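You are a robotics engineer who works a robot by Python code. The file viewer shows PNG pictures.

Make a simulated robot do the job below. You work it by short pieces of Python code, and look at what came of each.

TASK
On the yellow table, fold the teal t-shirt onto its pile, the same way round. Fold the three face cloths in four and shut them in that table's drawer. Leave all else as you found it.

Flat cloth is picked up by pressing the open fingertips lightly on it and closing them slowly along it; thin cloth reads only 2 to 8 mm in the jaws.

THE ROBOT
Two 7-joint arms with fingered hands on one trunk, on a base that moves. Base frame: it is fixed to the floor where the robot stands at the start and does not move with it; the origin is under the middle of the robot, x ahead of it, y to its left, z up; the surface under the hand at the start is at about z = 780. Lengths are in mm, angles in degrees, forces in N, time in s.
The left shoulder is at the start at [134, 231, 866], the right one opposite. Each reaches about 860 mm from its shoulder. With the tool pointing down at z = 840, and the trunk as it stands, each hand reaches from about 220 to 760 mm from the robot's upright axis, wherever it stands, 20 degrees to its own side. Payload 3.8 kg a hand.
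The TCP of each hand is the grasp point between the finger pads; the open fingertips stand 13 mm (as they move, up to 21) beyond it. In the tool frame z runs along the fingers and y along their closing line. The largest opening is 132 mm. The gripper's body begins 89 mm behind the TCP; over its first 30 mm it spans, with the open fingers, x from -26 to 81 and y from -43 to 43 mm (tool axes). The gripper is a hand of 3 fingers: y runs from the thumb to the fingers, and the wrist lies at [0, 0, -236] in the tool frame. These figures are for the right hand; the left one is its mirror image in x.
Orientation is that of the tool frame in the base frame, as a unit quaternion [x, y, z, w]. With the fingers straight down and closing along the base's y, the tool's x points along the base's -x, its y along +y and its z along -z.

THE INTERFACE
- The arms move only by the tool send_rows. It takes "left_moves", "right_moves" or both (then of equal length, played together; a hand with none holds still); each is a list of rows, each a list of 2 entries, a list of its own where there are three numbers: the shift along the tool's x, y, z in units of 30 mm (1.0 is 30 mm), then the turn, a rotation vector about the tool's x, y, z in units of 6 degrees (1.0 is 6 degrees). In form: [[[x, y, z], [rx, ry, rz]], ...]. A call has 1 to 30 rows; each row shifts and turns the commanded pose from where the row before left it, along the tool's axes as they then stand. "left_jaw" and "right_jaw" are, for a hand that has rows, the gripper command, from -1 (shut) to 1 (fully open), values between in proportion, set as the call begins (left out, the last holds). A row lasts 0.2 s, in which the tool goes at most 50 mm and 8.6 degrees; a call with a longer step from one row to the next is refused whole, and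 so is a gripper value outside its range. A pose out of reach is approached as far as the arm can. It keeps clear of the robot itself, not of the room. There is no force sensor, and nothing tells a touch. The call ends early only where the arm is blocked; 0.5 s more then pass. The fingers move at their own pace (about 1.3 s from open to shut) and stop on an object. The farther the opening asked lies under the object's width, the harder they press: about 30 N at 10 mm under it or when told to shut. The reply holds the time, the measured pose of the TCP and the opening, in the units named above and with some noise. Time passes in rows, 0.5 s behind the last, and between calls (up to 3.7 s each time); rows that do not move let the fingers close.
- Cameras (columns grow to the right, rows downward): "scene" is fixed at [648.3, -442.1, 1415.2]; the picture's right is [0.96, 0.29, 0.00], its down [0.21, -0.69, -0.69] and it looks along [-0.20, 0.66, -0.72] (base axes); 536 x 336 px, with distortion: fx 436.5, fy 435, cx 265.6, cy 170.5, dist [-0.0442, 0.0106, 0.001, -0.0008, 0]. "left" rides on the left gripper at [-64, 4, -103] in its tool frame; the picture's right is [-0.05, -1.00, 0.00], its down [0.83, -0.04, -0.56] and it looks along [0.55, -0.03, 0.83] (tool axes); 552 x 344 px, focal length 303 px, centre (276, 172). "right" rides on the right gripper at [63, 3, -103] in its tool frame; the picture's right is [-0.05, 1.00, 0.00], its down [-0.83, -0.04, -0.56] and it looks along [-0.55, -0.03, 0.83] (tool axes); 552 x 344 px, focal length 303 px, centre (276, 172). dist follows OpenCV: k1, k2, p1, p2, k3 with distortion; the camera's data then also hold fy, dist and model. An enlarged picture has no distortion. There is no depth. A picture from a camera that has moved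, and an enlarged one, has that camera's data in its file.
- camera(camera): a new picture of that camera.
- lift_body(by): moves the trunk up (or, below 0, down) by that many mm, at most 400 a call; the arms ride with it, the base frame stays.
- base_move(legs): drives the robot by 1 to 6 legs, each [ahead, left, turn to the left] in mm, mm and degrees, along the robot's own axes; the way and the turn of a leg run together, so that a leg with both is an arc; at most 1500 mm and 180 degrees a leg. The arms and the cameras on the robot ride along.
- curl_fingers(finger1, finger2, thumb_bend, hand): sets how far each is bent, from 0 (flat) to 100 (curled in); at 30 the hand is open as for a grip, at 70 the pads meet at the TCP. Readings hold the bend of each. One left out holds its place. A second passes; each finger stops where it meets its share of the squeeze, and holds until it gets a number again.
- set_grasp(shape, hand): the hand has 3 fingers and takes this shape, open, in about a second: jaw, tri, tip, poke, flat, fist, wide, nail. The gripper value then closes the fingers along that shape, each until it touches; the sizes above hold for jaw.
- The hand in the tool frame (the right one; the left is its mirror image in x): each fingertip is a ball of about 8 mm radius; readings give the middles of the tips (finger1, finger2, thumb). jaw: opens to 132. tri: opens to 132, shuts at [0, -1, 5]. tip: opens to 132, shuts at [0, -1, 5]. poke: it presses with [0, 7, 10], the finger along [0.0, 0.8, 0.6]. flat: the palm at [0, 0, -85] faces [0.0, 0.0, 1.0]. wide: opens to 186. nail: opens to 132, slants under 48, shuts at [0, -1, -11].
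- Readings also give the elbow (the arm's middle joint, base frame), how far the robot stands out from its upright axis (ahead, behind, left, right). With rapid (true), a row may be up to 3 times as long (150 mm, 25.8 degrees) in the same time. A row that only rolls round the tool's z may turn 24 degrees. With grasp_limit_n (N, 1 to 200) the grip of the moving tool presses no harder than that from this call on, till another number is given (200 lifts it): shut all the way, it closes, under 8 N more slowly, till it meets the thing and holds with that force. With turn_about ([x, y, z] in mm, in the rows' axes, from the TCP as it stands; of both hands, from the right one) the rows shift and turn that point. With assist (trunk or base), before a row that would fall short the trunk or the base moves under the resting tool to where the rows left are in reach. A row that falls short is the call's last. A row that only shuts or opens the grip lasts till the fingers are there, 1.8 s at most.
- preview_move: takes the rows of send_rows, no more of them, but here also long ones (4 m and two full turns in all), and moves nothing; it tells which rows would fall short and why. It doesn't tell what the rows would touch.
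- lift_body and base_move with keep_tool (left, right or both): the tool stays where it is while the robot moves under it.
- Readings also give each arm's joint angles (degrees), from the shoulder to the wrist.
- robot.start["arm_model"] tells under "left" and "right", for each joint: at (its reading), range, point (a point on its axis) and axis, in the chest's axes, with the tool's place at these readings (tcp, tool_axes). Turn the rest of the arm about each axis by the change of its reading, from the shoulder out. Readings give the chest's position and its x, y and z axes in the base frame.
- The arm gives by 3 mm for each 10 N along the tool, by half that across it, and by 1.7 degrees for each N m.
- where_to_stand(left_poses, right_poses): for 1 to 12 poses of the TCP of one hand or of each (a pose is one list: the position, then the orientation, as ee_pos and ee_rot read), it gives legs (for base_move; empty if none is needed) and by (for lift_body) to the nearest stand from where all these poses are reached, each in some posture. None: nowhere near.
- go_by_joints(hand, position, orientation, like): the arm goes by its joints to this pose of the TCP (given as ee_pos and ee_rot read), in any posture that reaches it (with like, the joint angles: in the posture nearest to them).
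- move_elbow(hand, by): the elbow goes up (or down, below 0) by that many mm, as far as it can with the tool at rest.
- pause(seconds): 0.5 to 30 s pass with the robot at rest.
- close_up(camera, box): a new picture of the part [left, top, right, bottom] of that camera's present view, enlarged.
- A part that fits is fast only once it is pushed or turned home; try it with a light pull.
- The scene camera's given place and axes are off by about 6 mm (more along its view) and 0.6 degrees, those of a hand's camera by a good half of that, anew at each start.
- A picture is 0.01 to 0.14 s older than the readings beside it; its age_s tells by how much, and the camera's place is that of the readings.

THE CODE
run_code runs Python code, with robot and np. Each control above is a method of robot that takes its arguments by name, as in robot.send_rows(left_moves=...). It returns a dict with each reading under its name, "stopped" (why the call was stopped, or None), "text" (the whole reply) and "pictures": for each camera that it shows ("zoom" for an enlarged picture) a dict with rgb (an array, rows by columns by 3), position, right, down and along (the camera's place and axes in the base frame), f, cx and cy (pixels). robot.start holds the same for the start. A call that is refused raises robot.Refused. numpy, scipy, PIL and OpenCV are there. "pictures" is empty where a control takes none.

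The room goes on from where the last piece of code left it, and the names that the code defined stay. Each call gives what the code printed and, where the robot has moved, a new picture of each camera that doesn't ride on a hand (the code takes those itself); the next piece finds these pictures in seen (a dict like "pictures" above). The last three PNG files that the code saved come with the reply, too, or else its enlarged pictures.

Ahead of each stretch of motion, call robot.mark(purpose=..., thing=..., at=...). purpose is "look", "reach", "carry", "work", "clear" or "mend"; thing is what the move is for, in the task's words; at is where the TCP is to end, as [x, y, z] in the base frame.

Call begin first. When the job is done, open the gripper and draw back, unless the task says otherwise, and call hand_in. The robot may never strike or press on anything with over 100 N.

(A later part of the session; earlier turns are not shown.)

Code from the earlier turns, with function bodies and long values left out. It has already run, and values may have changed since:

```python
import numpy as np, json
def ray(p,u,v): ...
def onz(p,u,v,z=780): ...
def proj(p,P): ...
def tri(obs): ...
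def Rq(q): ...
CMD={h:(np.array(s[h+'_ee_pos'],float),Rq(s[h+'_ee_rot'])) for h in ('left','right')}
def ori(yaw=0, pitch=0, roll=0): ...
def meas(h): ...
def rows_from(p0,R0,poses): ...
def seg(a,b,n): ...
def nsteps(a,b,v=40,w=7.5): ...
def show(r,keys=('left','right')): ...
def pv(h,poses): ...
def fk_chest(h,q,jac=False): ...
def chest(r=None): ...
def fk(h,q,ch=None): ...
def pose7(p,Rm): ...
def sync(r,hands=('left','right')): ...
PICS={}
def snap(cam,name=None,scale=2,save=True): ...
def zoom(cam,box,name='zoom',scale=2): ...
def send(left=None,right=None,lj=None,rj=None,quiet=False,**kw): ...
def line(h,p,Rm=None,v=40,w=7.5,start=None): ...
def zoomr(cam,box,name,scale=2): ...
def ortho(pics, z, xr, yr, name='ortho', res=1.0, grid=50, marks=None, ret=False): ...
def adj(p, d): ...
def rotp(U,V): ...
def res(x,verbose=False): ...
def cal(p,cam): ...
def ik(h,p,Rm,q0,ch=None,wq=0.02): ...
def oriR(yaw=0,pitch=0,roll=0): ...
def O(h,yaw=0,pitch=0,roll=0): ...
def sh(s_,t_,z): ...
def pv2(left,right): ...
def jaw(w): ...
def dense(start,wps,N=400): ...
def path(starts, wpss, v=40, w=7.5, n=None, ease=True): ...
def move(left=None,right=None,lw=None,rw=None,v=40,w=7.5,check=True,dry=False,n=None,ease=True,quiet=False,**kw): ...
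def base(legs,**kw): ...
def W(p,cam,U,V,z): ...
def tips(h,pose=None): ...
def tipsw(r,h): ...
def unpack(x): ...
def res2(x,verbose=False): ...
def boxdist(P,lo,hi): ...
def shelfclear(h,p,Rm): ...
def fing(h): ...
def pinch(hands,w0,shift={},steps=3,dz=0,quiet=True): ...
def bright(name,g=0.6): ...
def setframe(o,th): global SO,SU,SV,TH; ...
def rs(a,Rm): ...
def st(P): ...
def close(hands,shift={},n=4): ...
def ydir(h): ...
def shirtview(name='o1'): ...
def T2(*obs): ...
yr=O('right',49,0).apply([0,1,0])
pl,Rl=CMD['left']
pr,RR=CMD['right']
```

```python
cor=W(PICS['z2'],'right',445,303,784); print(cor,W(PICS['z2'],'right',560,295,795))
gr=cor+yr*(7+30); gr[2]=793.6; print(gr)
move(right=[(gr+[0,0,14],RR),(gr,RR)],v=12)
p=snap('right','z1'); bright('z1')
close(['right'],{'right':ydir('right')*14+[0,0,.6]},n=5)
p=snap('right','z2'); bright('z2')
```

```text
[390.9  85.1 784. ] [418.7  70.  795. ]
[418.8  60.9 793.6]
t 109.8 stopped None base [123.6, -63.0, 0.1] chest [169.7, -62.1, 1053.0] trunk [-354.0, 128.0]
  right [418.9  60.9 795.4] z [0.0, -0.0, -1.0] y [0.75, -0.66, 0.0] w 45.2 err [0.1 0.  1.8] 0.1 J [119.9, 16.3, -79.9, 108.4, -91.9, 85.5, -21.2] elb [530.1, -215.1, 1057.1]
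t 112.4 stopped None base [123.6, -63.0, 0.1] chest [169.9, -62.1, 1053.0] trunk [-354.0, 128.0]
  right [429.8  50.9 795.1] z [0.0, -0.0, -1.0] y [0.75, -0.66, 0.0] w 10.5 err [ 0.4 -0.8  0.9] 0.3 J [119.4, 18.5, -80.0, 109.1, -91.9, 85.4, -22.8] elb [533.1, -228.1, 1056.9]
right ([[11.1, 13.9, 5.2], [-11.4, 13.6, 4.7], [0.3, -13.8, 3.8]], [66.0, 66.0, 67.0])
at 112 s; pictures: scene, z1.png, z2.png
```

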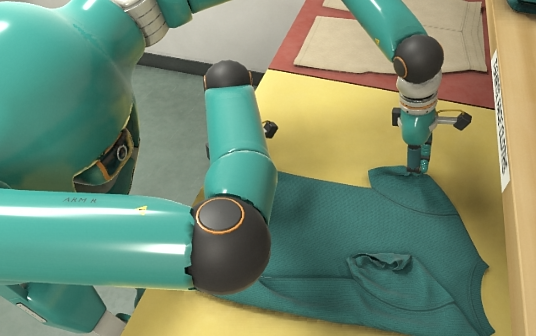

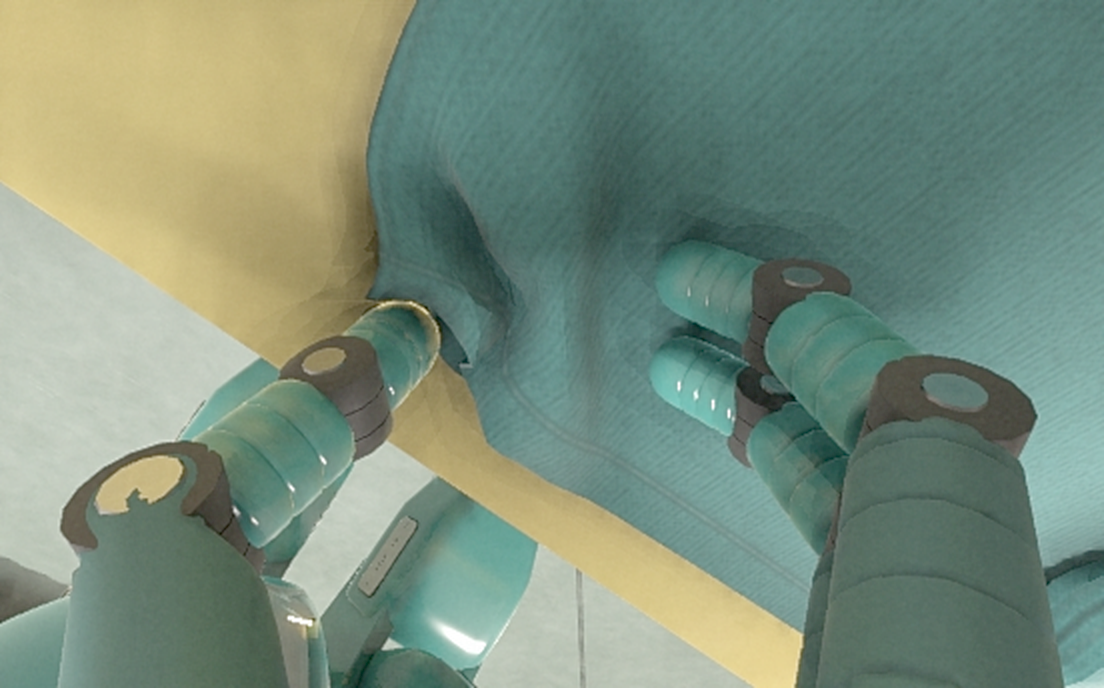

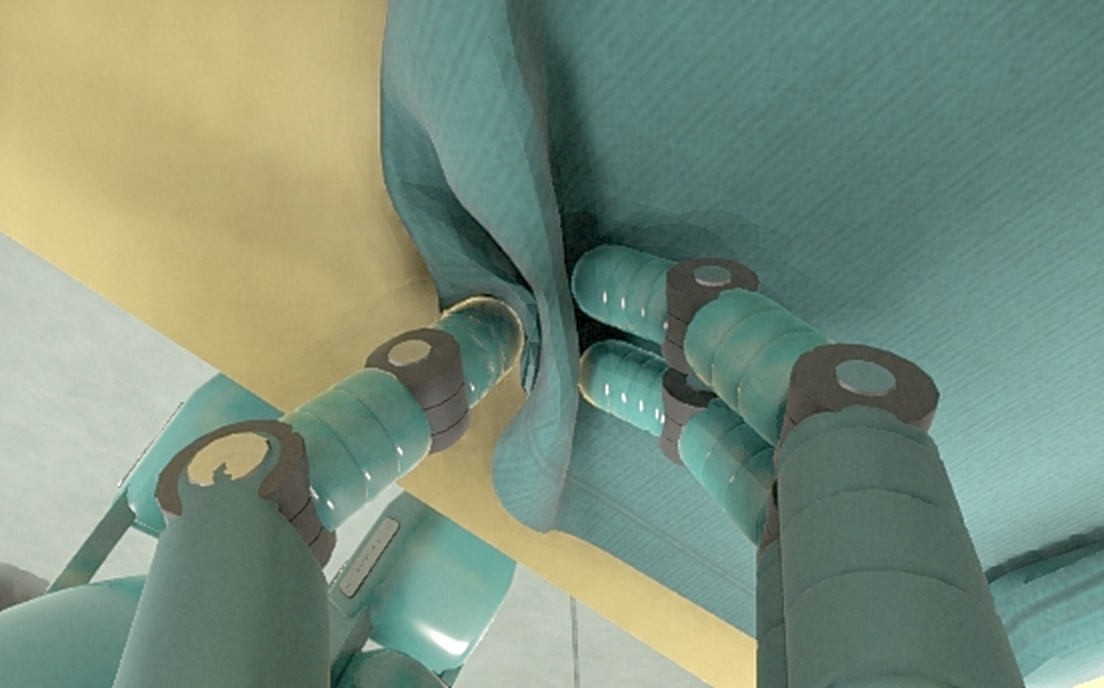

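```python
pr,RR=CMD['right']
send(right=[(pr+[0,0,1.5],RR),(pr+[0,0,4],RR),(pr+[0,0,6]-ydir('right')*4,RR),(pr+[0,0,12]-ydir('right')*8,RR)]); print(fing('right'))
p=snap('right','z2'); bright('z2'); shirtview()
```

```text
t 117.5 stopped None base [123.5, -63.0, 0.1] chest [170.0, -62.0, 1053.0] trunk [-354.0, 128.0]
  right [423.2  57.  806.4] z [0.0, -0.0, -1.0] y [0.76, -0.66, 0.0] w 0.0 err [-0.2  0.1  0.2] 0.1 J [120.6, 17.6, -78.8, 108.9, -90.6, 86.2, -21.9] elb [531.0, -220.9, 1063.0]
([[12.2, 9.6, 5.4], [-12.3, 9.7, 5.9], [0.6, -7.8, 5.0]], [69.0, 69.0, 70.0])
at 119 s; pictures: scene, z2.png, o1.png
```

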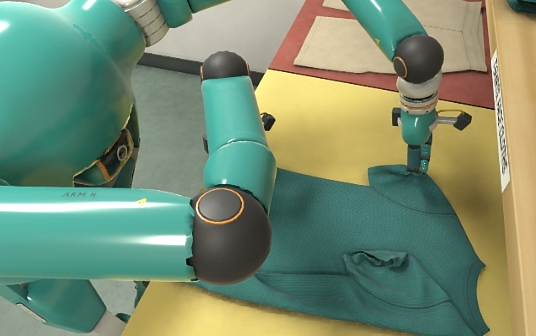

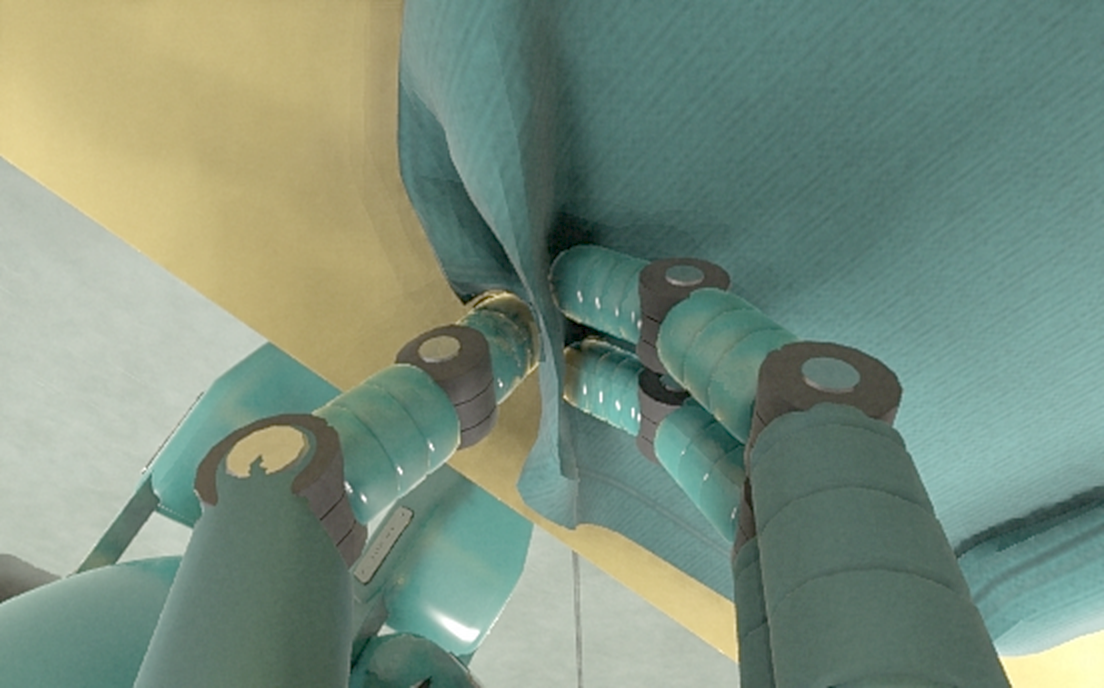

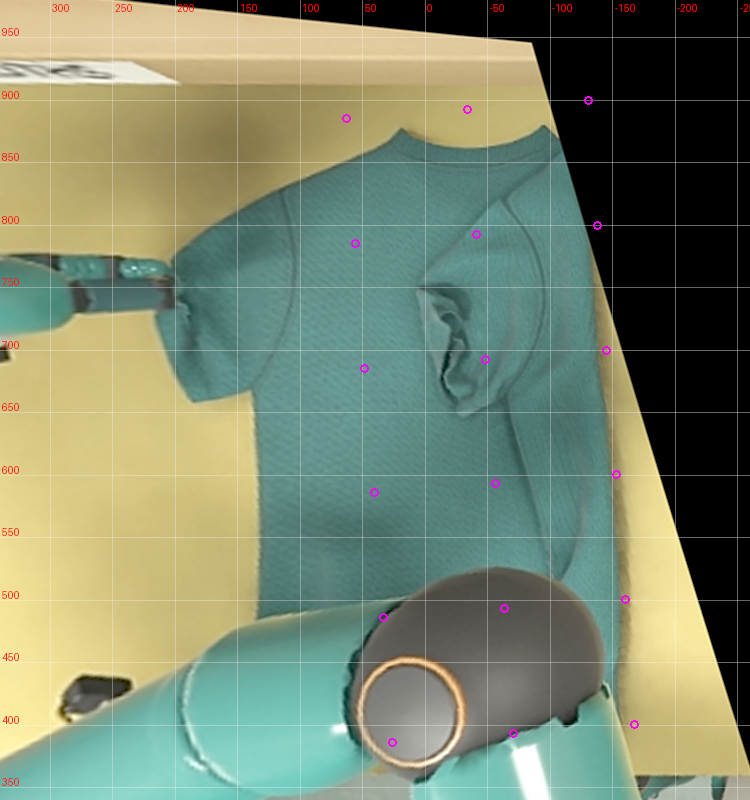

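```python
setframe([386,-61],3.6); print(st(CMD['left'][0]),st(CMD['right'][0]))
Lw=[(sh(368,180,868),O('left',-2,24,5)),(sh(364,97,905),O('left',3,30,12)),(sh(364,20,876),O('left',4,28,22)),(sh(364,-18,832),O('left',4,24,28))]
Rw=[(sh(46,112,820),rs(8,RR)),(sh(47,97,832),rs(20,RR)),(sh(47,78,826),rs(32,RR)),(sh(46,66,816),rs(38,RR))]
P=path([CMD['left'],CMD['right']],[Lw,Rw],v=25); print([round(shelfclear('left',*q_)) for q_ in P[0]])
robot.mark(purpose='work',thing="the t-shirt's left side",at=Lw[-1][0].tolist())
move(Lw,Rw,v=25); print(fing('left'),fing('right'))
snap('left','z1'); bright('z1'); snap('right','z2'); bright('z2'); shirtview()
```

```text
[376.4 211.9] [ 44.7 115.4]
[52, 68, 70, 57, 46, 40, 40, 45, 55, 68, 76, 77, 79]
t 121.8 stopped None base [123.5, -63.0, 0.1] chest [169.6, -62.0, 1053.7] trunk [-354.0, 128.0]
  left [749.7 -56.5 831.2] z [0.33, 0.49, -0.81] y [-0.25, 0.87, 0.43] w 0.0 err [-0.7 -0.4 -0.8] 0.3 J [130.0, 15.4, -103.2, 57.6, -96.3, 91.8, -11.1] elb [523.0, 74.0, 1103.0]
  right [427.1   7.5 816. ] z [-0.04, 0.61, -0.79] y [0.74, -0.51, -0.43] w 0.0 err [-0.7 -0.3  0. ] 0.1 J [96.4, 49.5, -71.1, 137.9, -112.9, 57.0, -27.5] elb [505.1, -428.1, 991.2]
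([[-12.2, 3.6, 6.1], [11.5, 5.2, 5.5], [0.1, -6.6, 4.2]], [72.0, 71.0, 70.0]) ([[12.2, 9.6, 5.4], [-12.0, 9.0, 4.6], [0.6, -7.8, 5.0]], [69.0, 69.0, 70.0])
at 123 s; pictures: scene, z1.png, z2.png, o1.png
```

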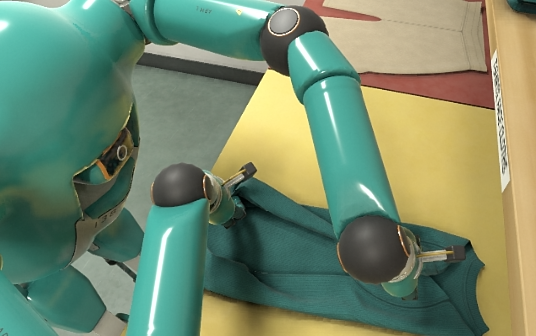

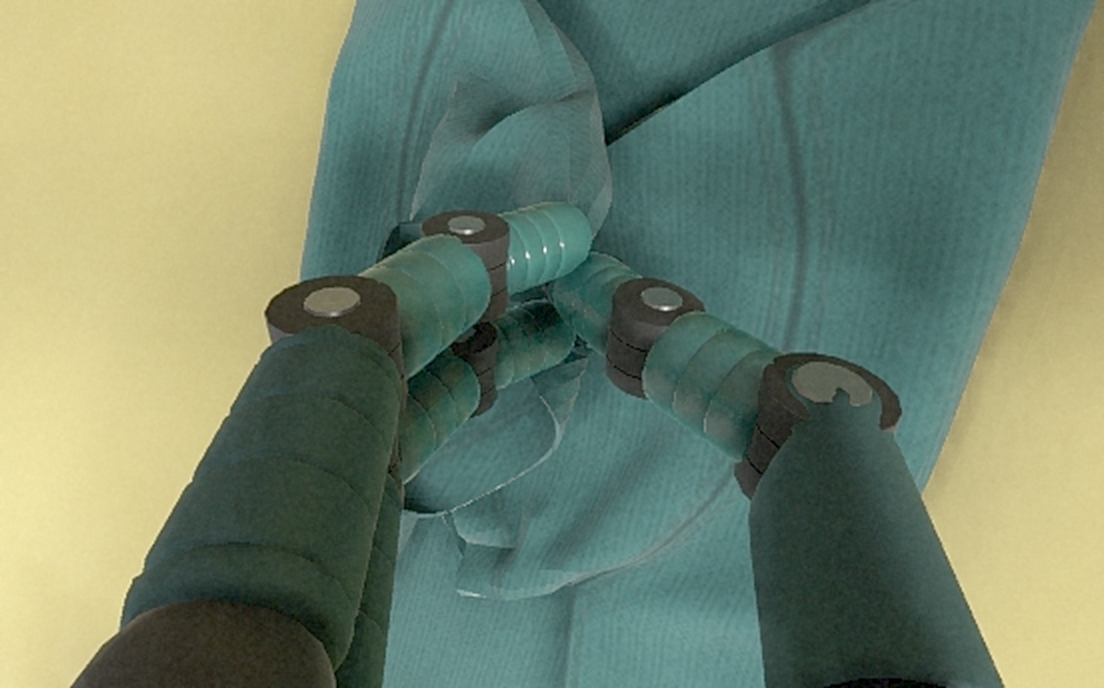

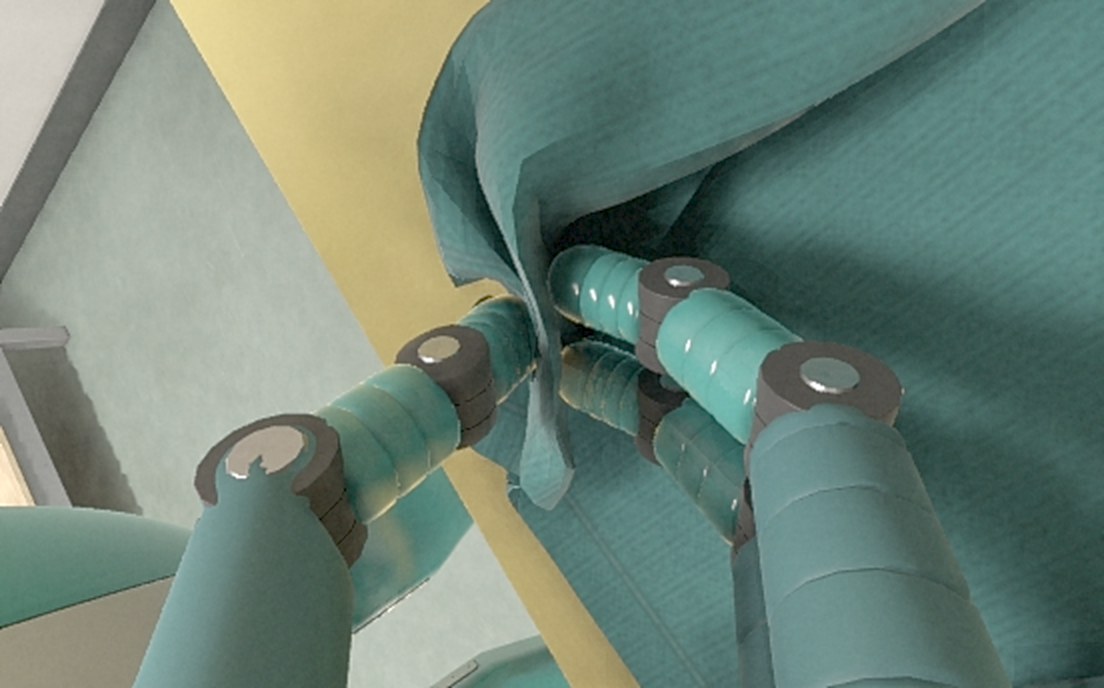

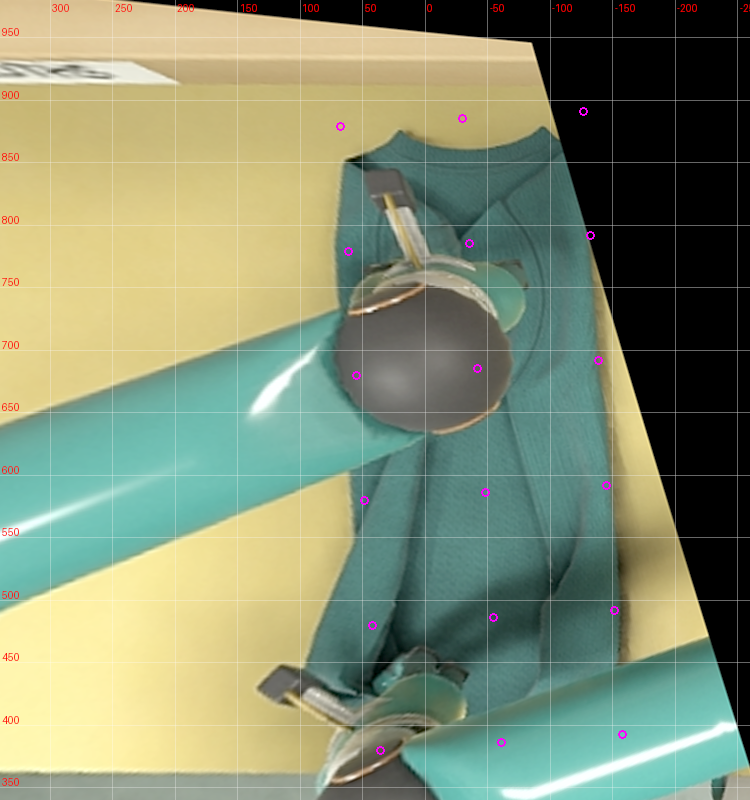

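```python
robot.mark(purpose='clear',thing="the t-shirt's left side",at=sh(380,-30,880).tolist())
pl,Rl=CMD['left']; pr,Rr=CMD['right']
Lr=[(pl,Rl),(sh(364,-34,826),O('left',4,24,24)),(sh(365,-55,822),O('left',4,24,19)),(sh(366,-72,826),O('left',4,24,14)),(sh(362,-66,855),O('left',4,27,9)),(sh(358,-40,880),O('left',4,30,4)),(sh(356,0,890),O('left',4,32,0)),(sh(356,40,890),O('left',4,32,0))]
Rr_=[(pr,Rr),(pr,Rr),(sh(44,62,828),rs(32,RR)),(sh(44,66,845),rs(25,RR)),(sh(44,72,855),rs(18,RR)),(sh(44,80,860),rs(11,RR)),(sh(44,86,860),rs(5,RR)),(sh(44,90,860),rs(0,RR))]
print(pv2(Lr,Rr_))
send(Lr,Rr_,lj=jaw(28),rj=jaw(34))
snap('left','z1'); bright('z1'); snap('right','z2'); bright('z2'); snap('scene','z3'); bright('z3',.8)
```

```text
every row is in reach
t 125.5 stopped None base [123.5, -63.0, 0.1] chest [169.7, -61.7, 1052.5] trunk [-354.0, 128.0]
  left [738.4   0.8 890.2] z [0.53, 0.03, -0.85] y [-0.07, 1.0, -0.0] w 28.1 err [-0.4 -0.5  0.2] 0.4 J [133.7, 51.3, -98.1, 102.5, -106.9, 70.0, -0.1] elb [510.1, 263.0, 1166.1]
  right [423.6  31.5 860.9] z [0.0, 0.0, -1.0] y [0.75, -0.66, 0.0] w 35.9 err [-0.7 -0.1  0.9] 0.1 J [125.9, 23.9, -74.7, 113.9, -82.9, 87.9, -21.7] elb [534.0, -246.9, 1103.7]
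at 126 s; pictures: scene, z1.png, z2.png, z3.png
```

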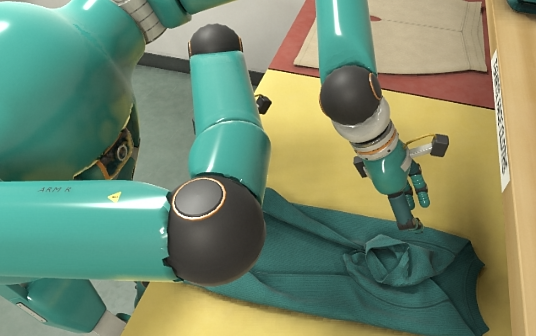

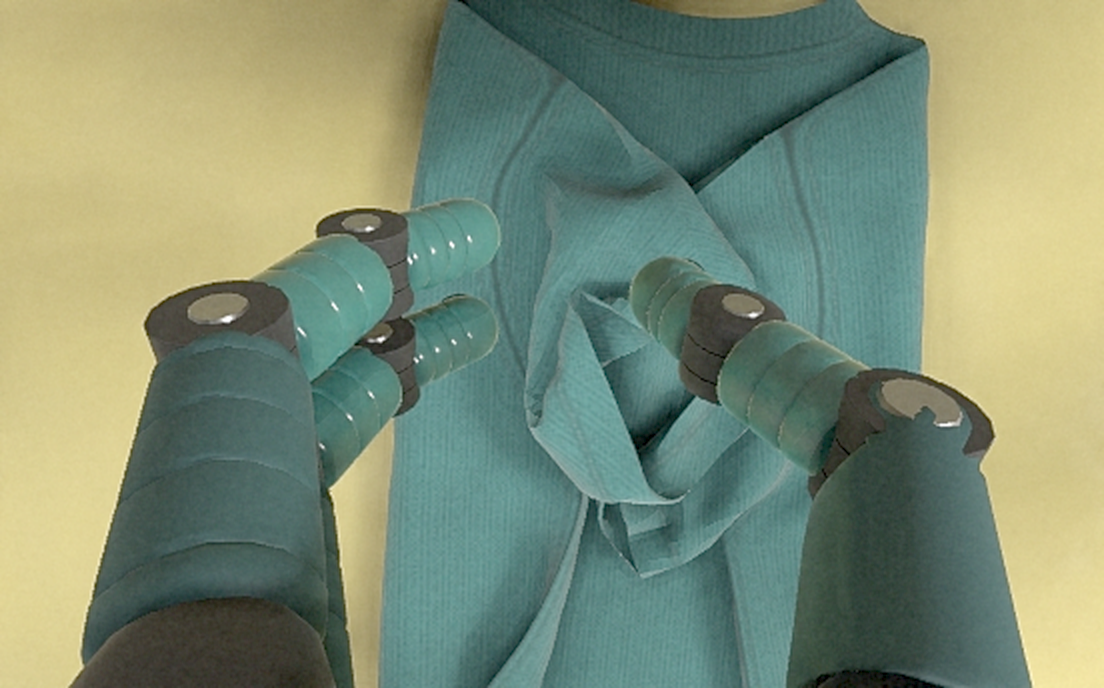

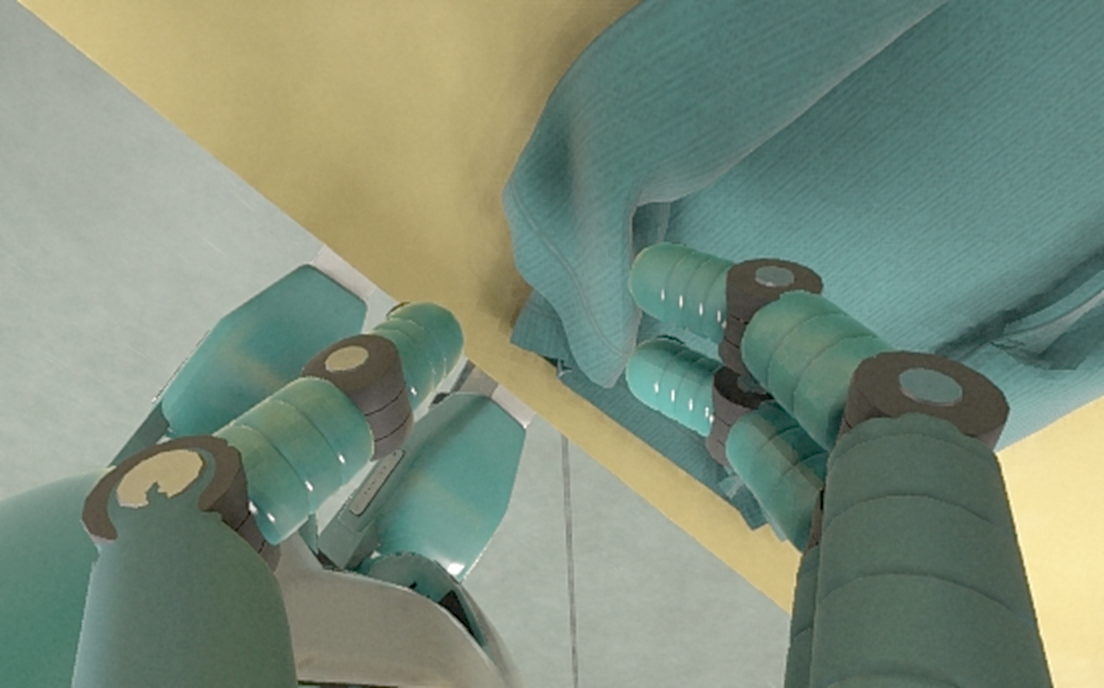

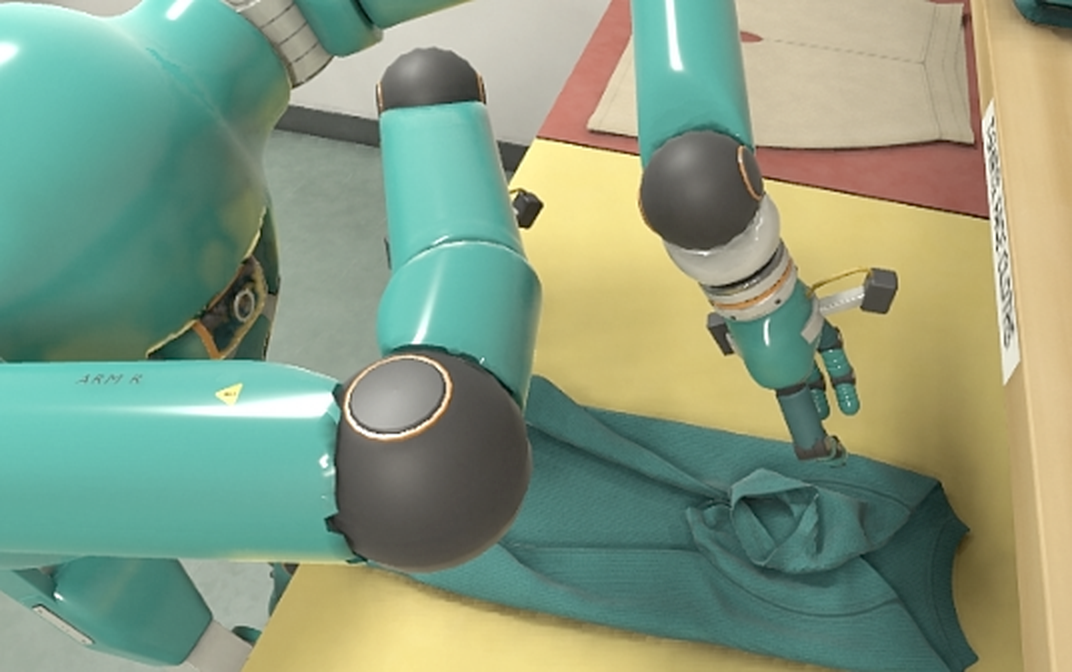

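```python
Zl=zoom('left',[230,80,430,300],'z1'); bright('z1',.7)
Zs=zoom('scene',[335,215,475,305],'z2'); bright('z2',.7)
Zr=zoom('right',[210,20,420,210],'z3'); bright('z3',.7)
```

```text
at 126 s; pictures: z1.png, z2.png, z3.png
```

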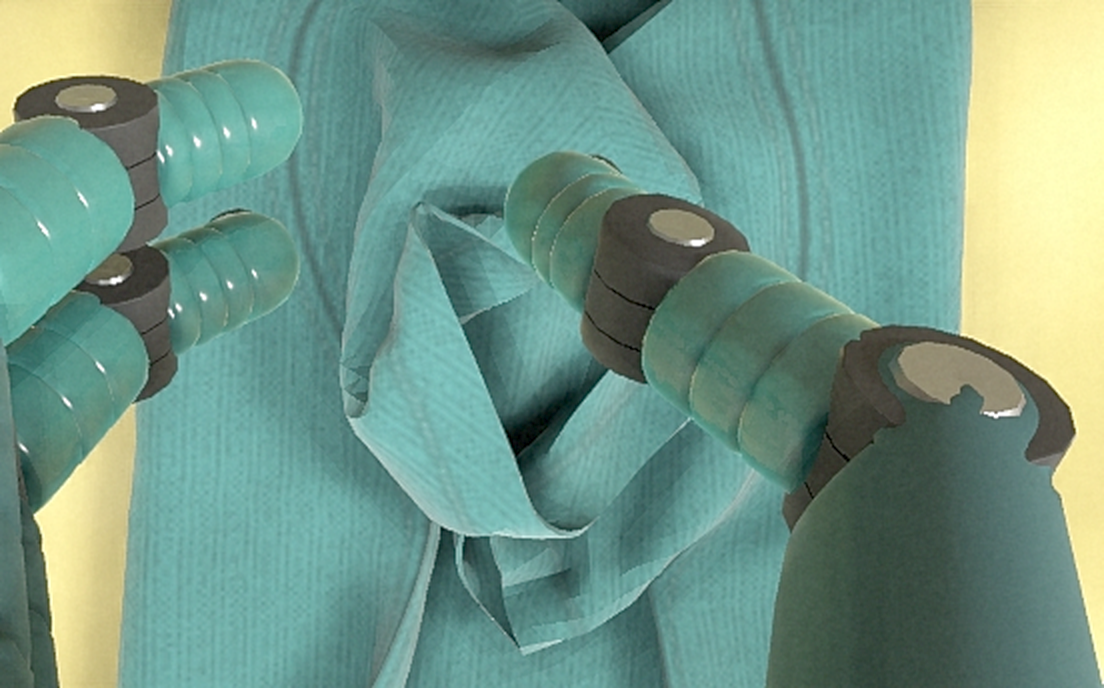

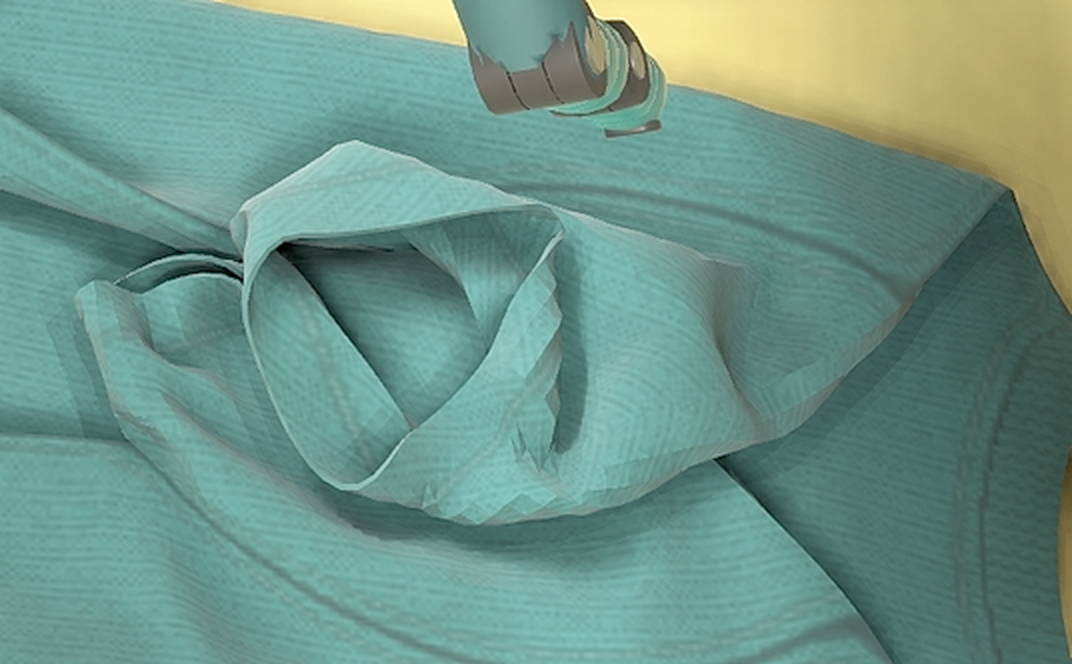

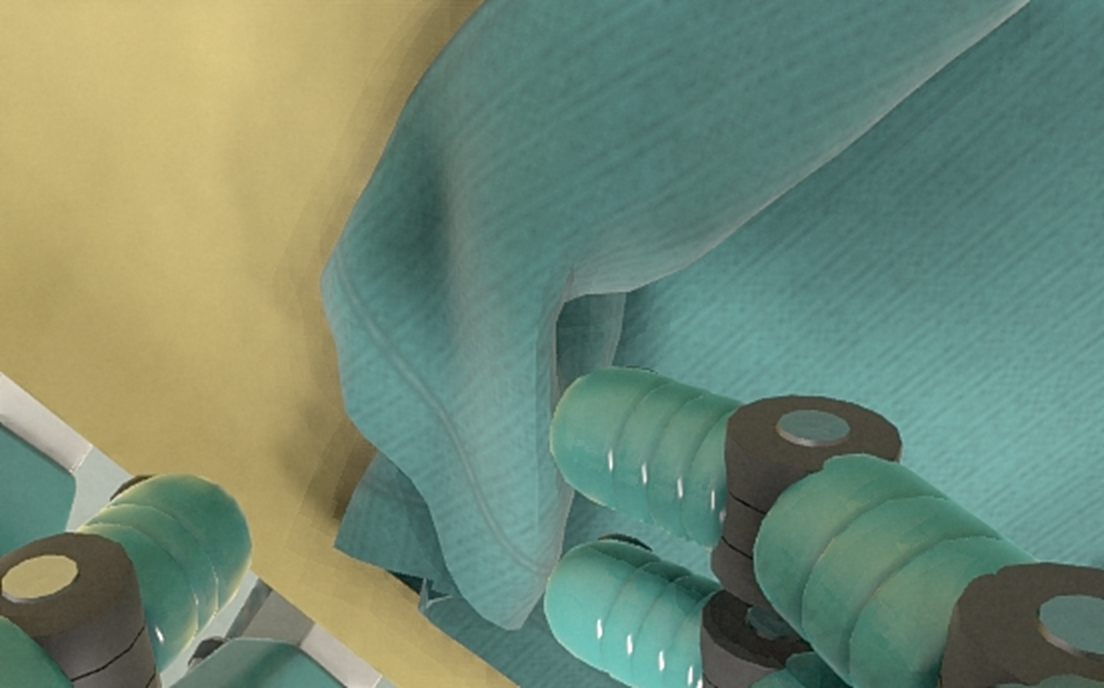

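```python
for a,b in (((555,207),(420,203)),((355,141),(350,415)),((95,282),(522,650)),((745,265),(375,25))):
    X,e=T2((Zs,'scene',*a),(Zl,'left',*b)); print(X,st(X),np.round(e,1))
for U,V in ((322,285),(350,415),(515,628),(335,547),(485,0),(570,290),(1025,0)):
    print((U,V),[ (W(Zr,'right',U,V,z).round(0).tolist(),st(W(Zr,'right',U,V,z)).round(0).tolist()) for z in (785,800)])
L5=snap('left','L5',save=False)
for U,V in ((447,0),(410,200),(378,687),(928,40),(920,370)): print(st(W(L5,'left',U,V,793)))
```

```text
[744.6  -3.2 829.5] [361.6  35.1] [0.7 0.7]
[700.4   5.6 824.2] [317.9  46.7] [0.4 0.4]
[650.3 -39.1 810.1] [265.2   5.3] [0. 0.]
[787.3  10.1 806.8] [405.   45.8] [2.7 2.7]
(322, 285) [([416.0, 43.0, 785.0], [36.0, 101.0]), ([420.0, 46.0, 800.0], [41.0, 104.0])]
(350, 415) [([401.0, 22.0, 785.0], [21.0, 82.0]), ([407.0, 27.0, 800.0], [27.0, 86.0])]
(515, 628) [([391.0, -37.0, 785.0], [7.0, 24.0]), ([398.0, -27.0, 800.0], [14.0, 33.0])]
(335, 547) [([378.0, 3.0, 785.0], [-3.0, 65.0]), ([386.0, 10.0, 800.0], [4.0, 71.0])]
(485, 0) [([466.0, 56.0, 785.0], [87.0, 112.0]), ([466.0, 58.0, 800.0], [87.0, 114.0])]
(570, 290) [([446.0, 12.0, 785.0], [65.0, 69.0]), ([448.0, 18.0, 800.0], [67.0, 75.0])]
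(1025, 0) [([525.0, -1.0, 785.0], [142.0, 52.0]), ([520.0, 6.0, 800.0], [138.0, 59.0])]
[466.6  85.8]
[393.6  95.6]
[210.8  98.7]
[464.2 -92.2]
[341.8 -98.9]
at 126 s; pictures: none, as the robot has not moved
```

```python
robot.mark(purpose='mend',thing="the t-shirt's left cuff and hem corner",at=[730,0,822])
Lw=[([733,0,850],O('left',-4,18,0)),([731,0,822],O('left',-6,12,2))]
Rw=[([428,37,845],O('right',32,0,0)),([430,38,828],O('right',20,0,0))]
move(Lw,Rw,lw=30,rw=40,v=18)
L6=snap('left','z1'); bright('z1'); R6=snap('right','z2'); bright('z2'); Zs=zoom('scene',[335,215,475,305],'z3'); bright('z3',.7)
```

```text
t 127.2 stopped None base [123.5, -63.0, 0.1] chest [169.9, -61.7, 1052.5] trunk [-354.0, 128.0]
  left [730.6  -0.2 821.3] z [0.21, 0.01, -0.98] y [0.1, 0.99, 0.03] w 29.6 err [-0.4 -0.2 -0.7] 0.2 J [125.7, 46.0, -95.6, 85.6, -87.9, 70.6, -28.5] elb [527.0, 243.8, 1122.1]
  right [430.   37.5 828. ] z [0.0, -0.0, -1.0] y [0.34, -0.94, 0.0] w 41.0 err [ 0.  -0.5  0. ] 0.2 J [123.9, 22.3, -78.7, 112.1, -86.5, 85.0, 6.2] elb [535.0, -240.9, 1089.0]
at 127 s; pictures: scene, z1.png, z2.png, z3.png
```

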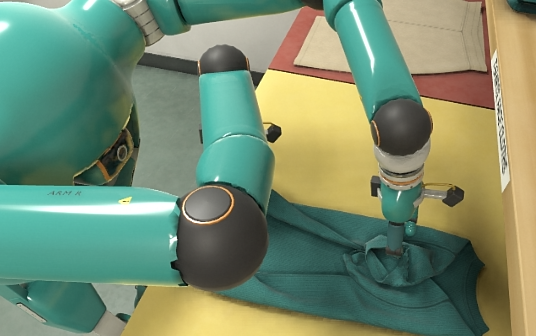

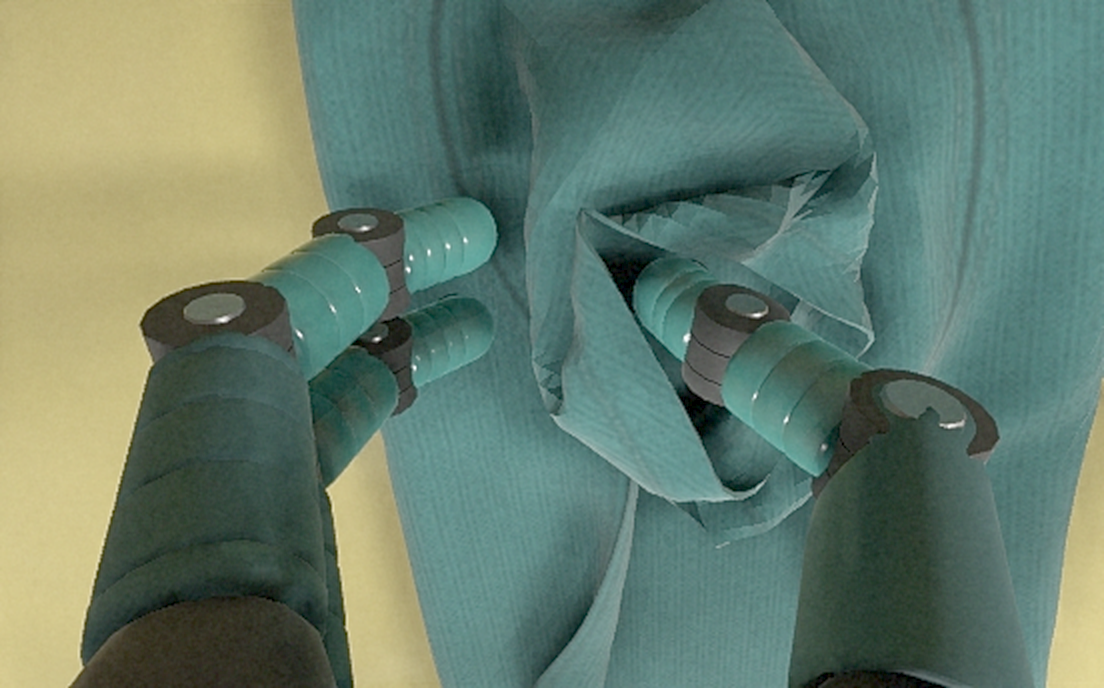

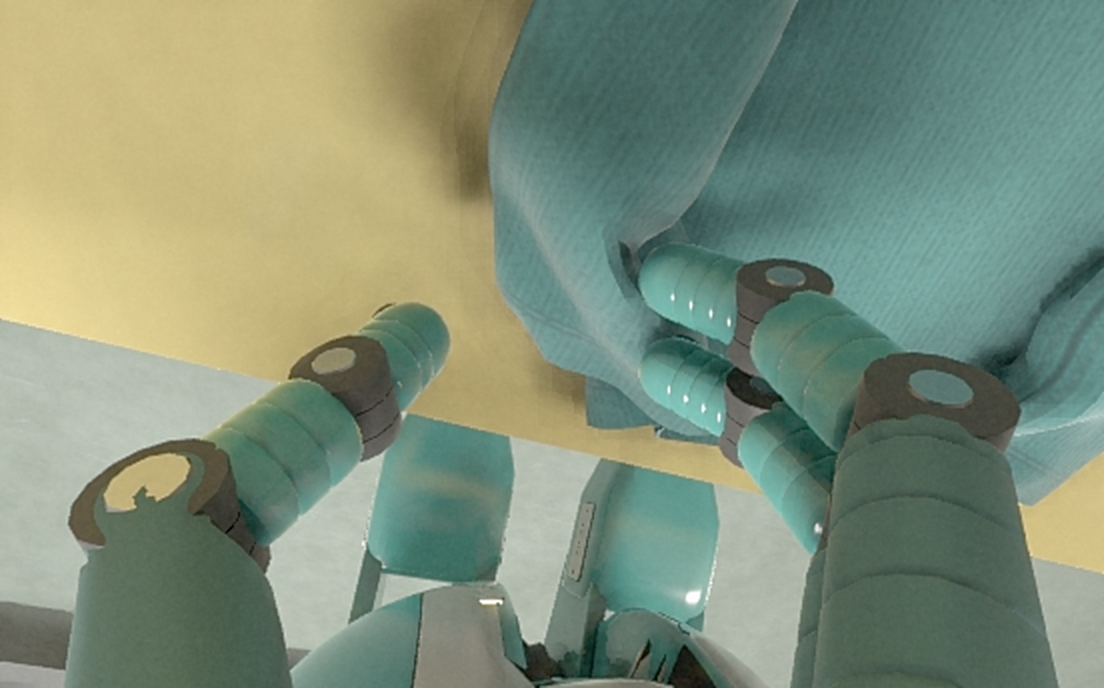

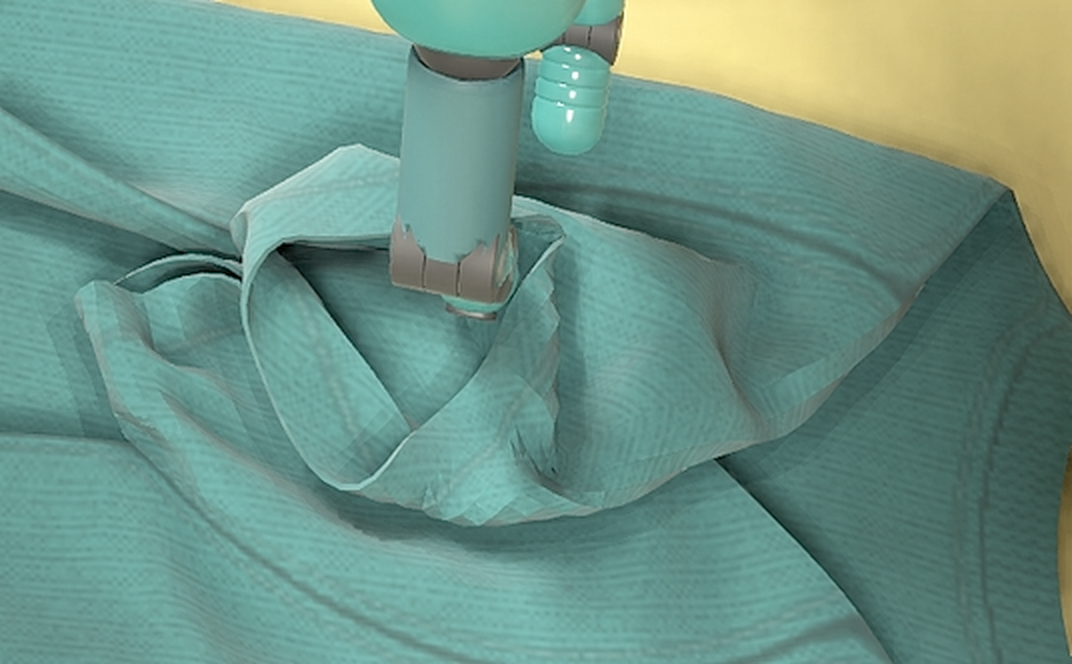

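```python
for a,b in (((322,285),(497,278)),((350,415),(548,362)),((570,290),(622,245)),((335,547),(589,427))):
    X,e=T2((Zr,'right',*a),(R6,'right',*b)); print(X,st(X),np.round(e,1))
for U,V in ((490,140),(535,0),(680,215),(800,0)): print(W(R6,'right',U,V,800),W(R6,'right',U,V,812))
```

```text
[419.6  46.4 792.1] [ 40.3 105.1] [2.8 2.8]
[411.8  30.9 811.2] [31.5 90.1] [0.8 0.8]
[451.8  27.6 823.8] [71.2 84.3] [1.1 1.1]
[387.3  11.1 802.1] [ 5.8 71.8] [0.5 0.5]
[458.   59.2 800. ] [461.3  59.1 812. ]
[486.7  57.3 800. ] [487.5  57.4 812. ]
[454.4  12.  800. ] [458.   16.1 812. ]
[502.2   7.6 800. ] [501.6  12.1 812. ]
at 127 s; pictures: none, as the robot has not moved
```

```python
Lw=[([731,-5,823],O('left',-6,12,2))]
Rw=[([434,46,804],O('right',18,0,-12))]
move(Lw,Rw,rw=32,v=10)
R6=snap('right','z3'); bright('z3')
close(['left','right'],{'left':[0,-5,1],'right':[0,0,1]})
L6=snap('left','z1'); bright('z1'); R6=snap('right','z2'); bright('z2')
```

```text
t 128.5 stopped None base [123.6, -63.0, 0.1] chest [169.9, -61.8, 1052.5] trunk [-354.0, 128.0]
  left [730.6  -5.2 822.7] z [0.21, 0.01, -0.98] y [0.1, 0.99, 0.03] w 29.6 err [-0.4 -0.2 -0.3] 0.3 J [125.9, 45.4, -95.5, 85.2, -87.9, 70.9, -28.2] elb [528.2, 240.0, 1122.0]
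  right [434.5  45.9 803.9] z [0.06, -0.2, -0.98] y [0.3, -0.93, 0.21] w 31.2 err [ 0.5 -0.1 -0.1] 0.1 J [126.8, 12.3, -84.0, 101.6, -85.0, 91.4, 7.5] elb [519.9, -184.0, 1087.8]
t 129.8 stopped None base [123.5, -63.0, 0.1] chest [169.9, -61.8, 1052.5] trunk [-354.0, 128.0]
  left [730.9 -10.2 823.9] z [0.21, 0.01, -0.98] y [0.1, 0.99, 0.03] w 0.0 err [-0.1 -0.2 -0.1] 0.3 J [126.0, 44.7, -95.3, 84.6, -87.7, 71.1, -28.1] elb [529.1, 235.9, 1122.0]
  right [434.4  45.9 805.2] z [0.07, -0.2, -0.98] y [0.3, -0.93, 0.21] w 0.0 err [ 0.4 -0.1  0.2] 0.2 J [126.9, 12.4, -83.9, 101.7, -85.0, 91.4, 7.5] elb [520.0, -185.0, 1088.0]
left ([[-11.9, 6.8, 6.0], [11.5, 8.6, 6.2], [-0.4, -8.6, 3.1]], [70.0, 70.0, 70.0])
right ([[12.3, 9.8, 5.9], [-12.1, 9.3, 6.4], [0.5, -6.9, 4.8]], [69.0, 69.0, 70.0])
at 131 s; pictures: scene, z3.png, z1.png, z2.png
```

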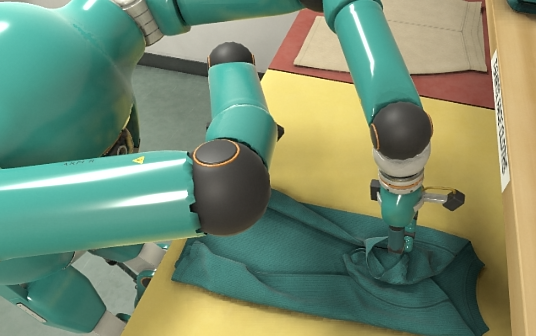

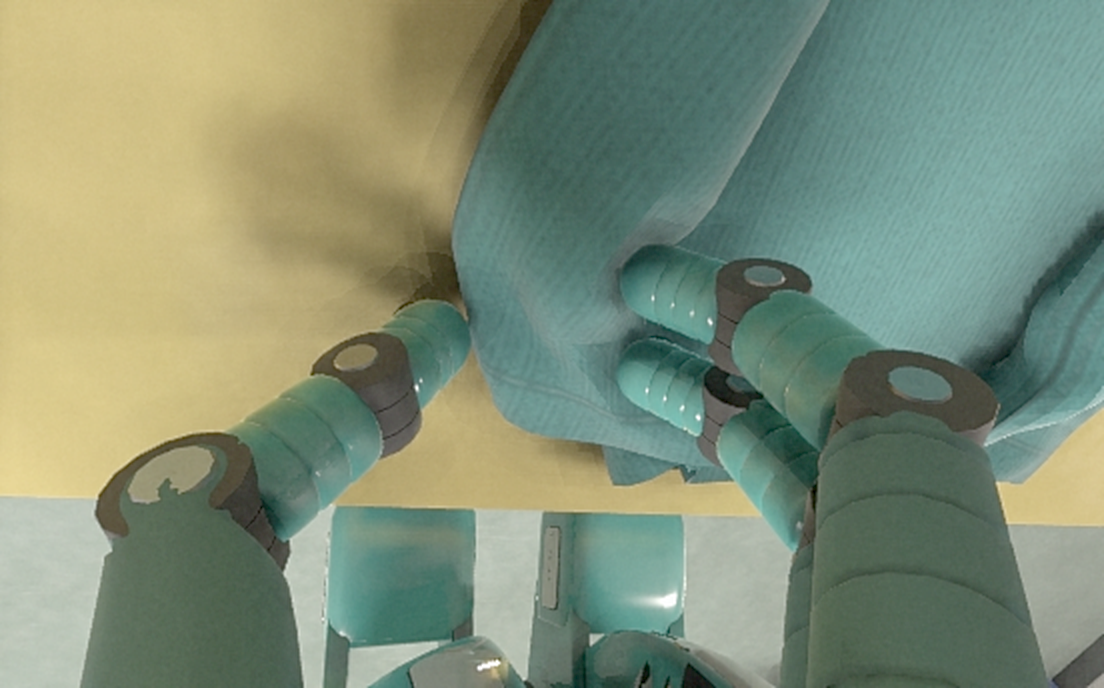

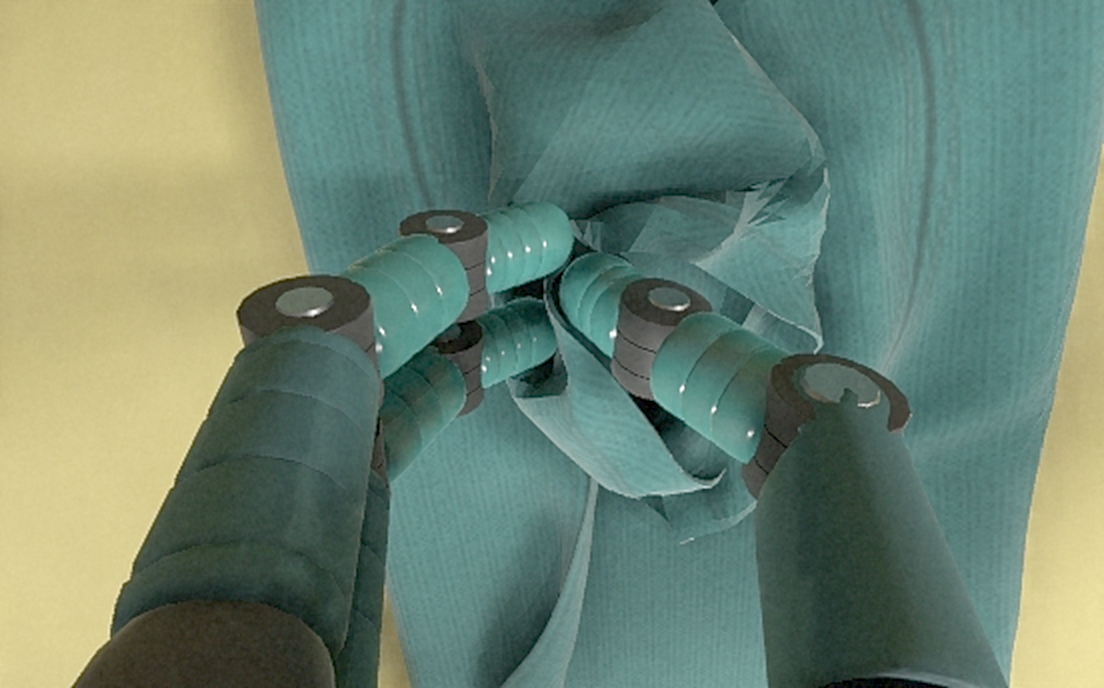

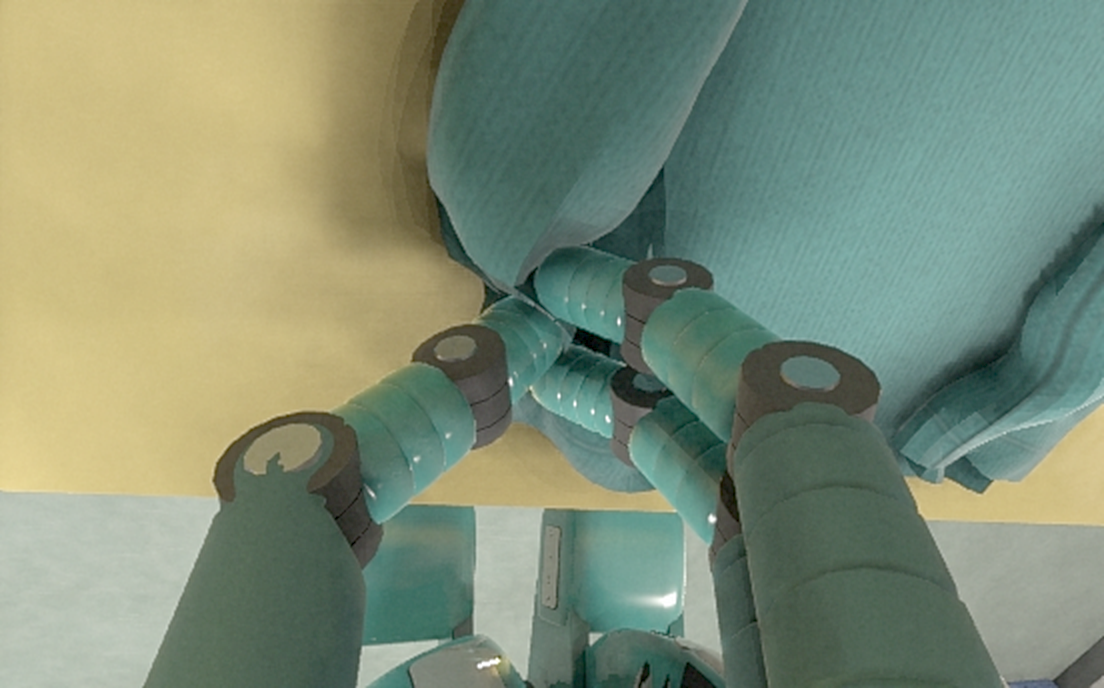

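```python
Lw=[(sh(346,-5,848),O('left',-6,16,8))]
Rw=[(sh(32,100,845),O('right',14,0,2))]
move(Lw,Rw,v=14); print(fing('left'),fing('right'))
L6=snap('left','z1'); bright('z1'); R6=snap('right','z2'); bright('z2'); snap('scene','z3'); bright('z3',.8)
```

```text
t 132.4 stopped None base [123.6, -63.0, 0.1] chest [169.6, -62.1, 1054.5] trunk [-354.0, 128.0]
  left [731.2 -44.5 846.9] z [0.28, 0.11, -0.95] y [0.06, 0.99, 0.14] w 0.0 err [-0.4 -0.2 -1.1] 0.3 J [130.7, 36.8, -97.5, 81.3, -89.9, 75.5, -21.9] elb [531.1, 188.0, 1141.0]
  right [412.   40.9 845.3] z [-0.01, 0.03, -1.0] y [0.24, -0.97, -0.03] w 0.0 err [0.3 0.1 0.3] 0.1 J [124.6, 22.4, -76.5, 115.0, -85.5, 84.6, 15.3] elb [533.0, -241.1, 1098.0]
([[-11.9, -2.7, 3.2], [11.8, 4.0, 4.6], [0.6, -0.7, 3.4]], [75.0, 72.0, 70.0]) ([[12.7, 6.1, 6.0], [-11.8, 2.6, 4.8], [0.7, -4.6, 5.3]], [70.0, 72.0, 70.0])
at 133 s; pictures: scene, z1.png, z2.png, z3.png
```

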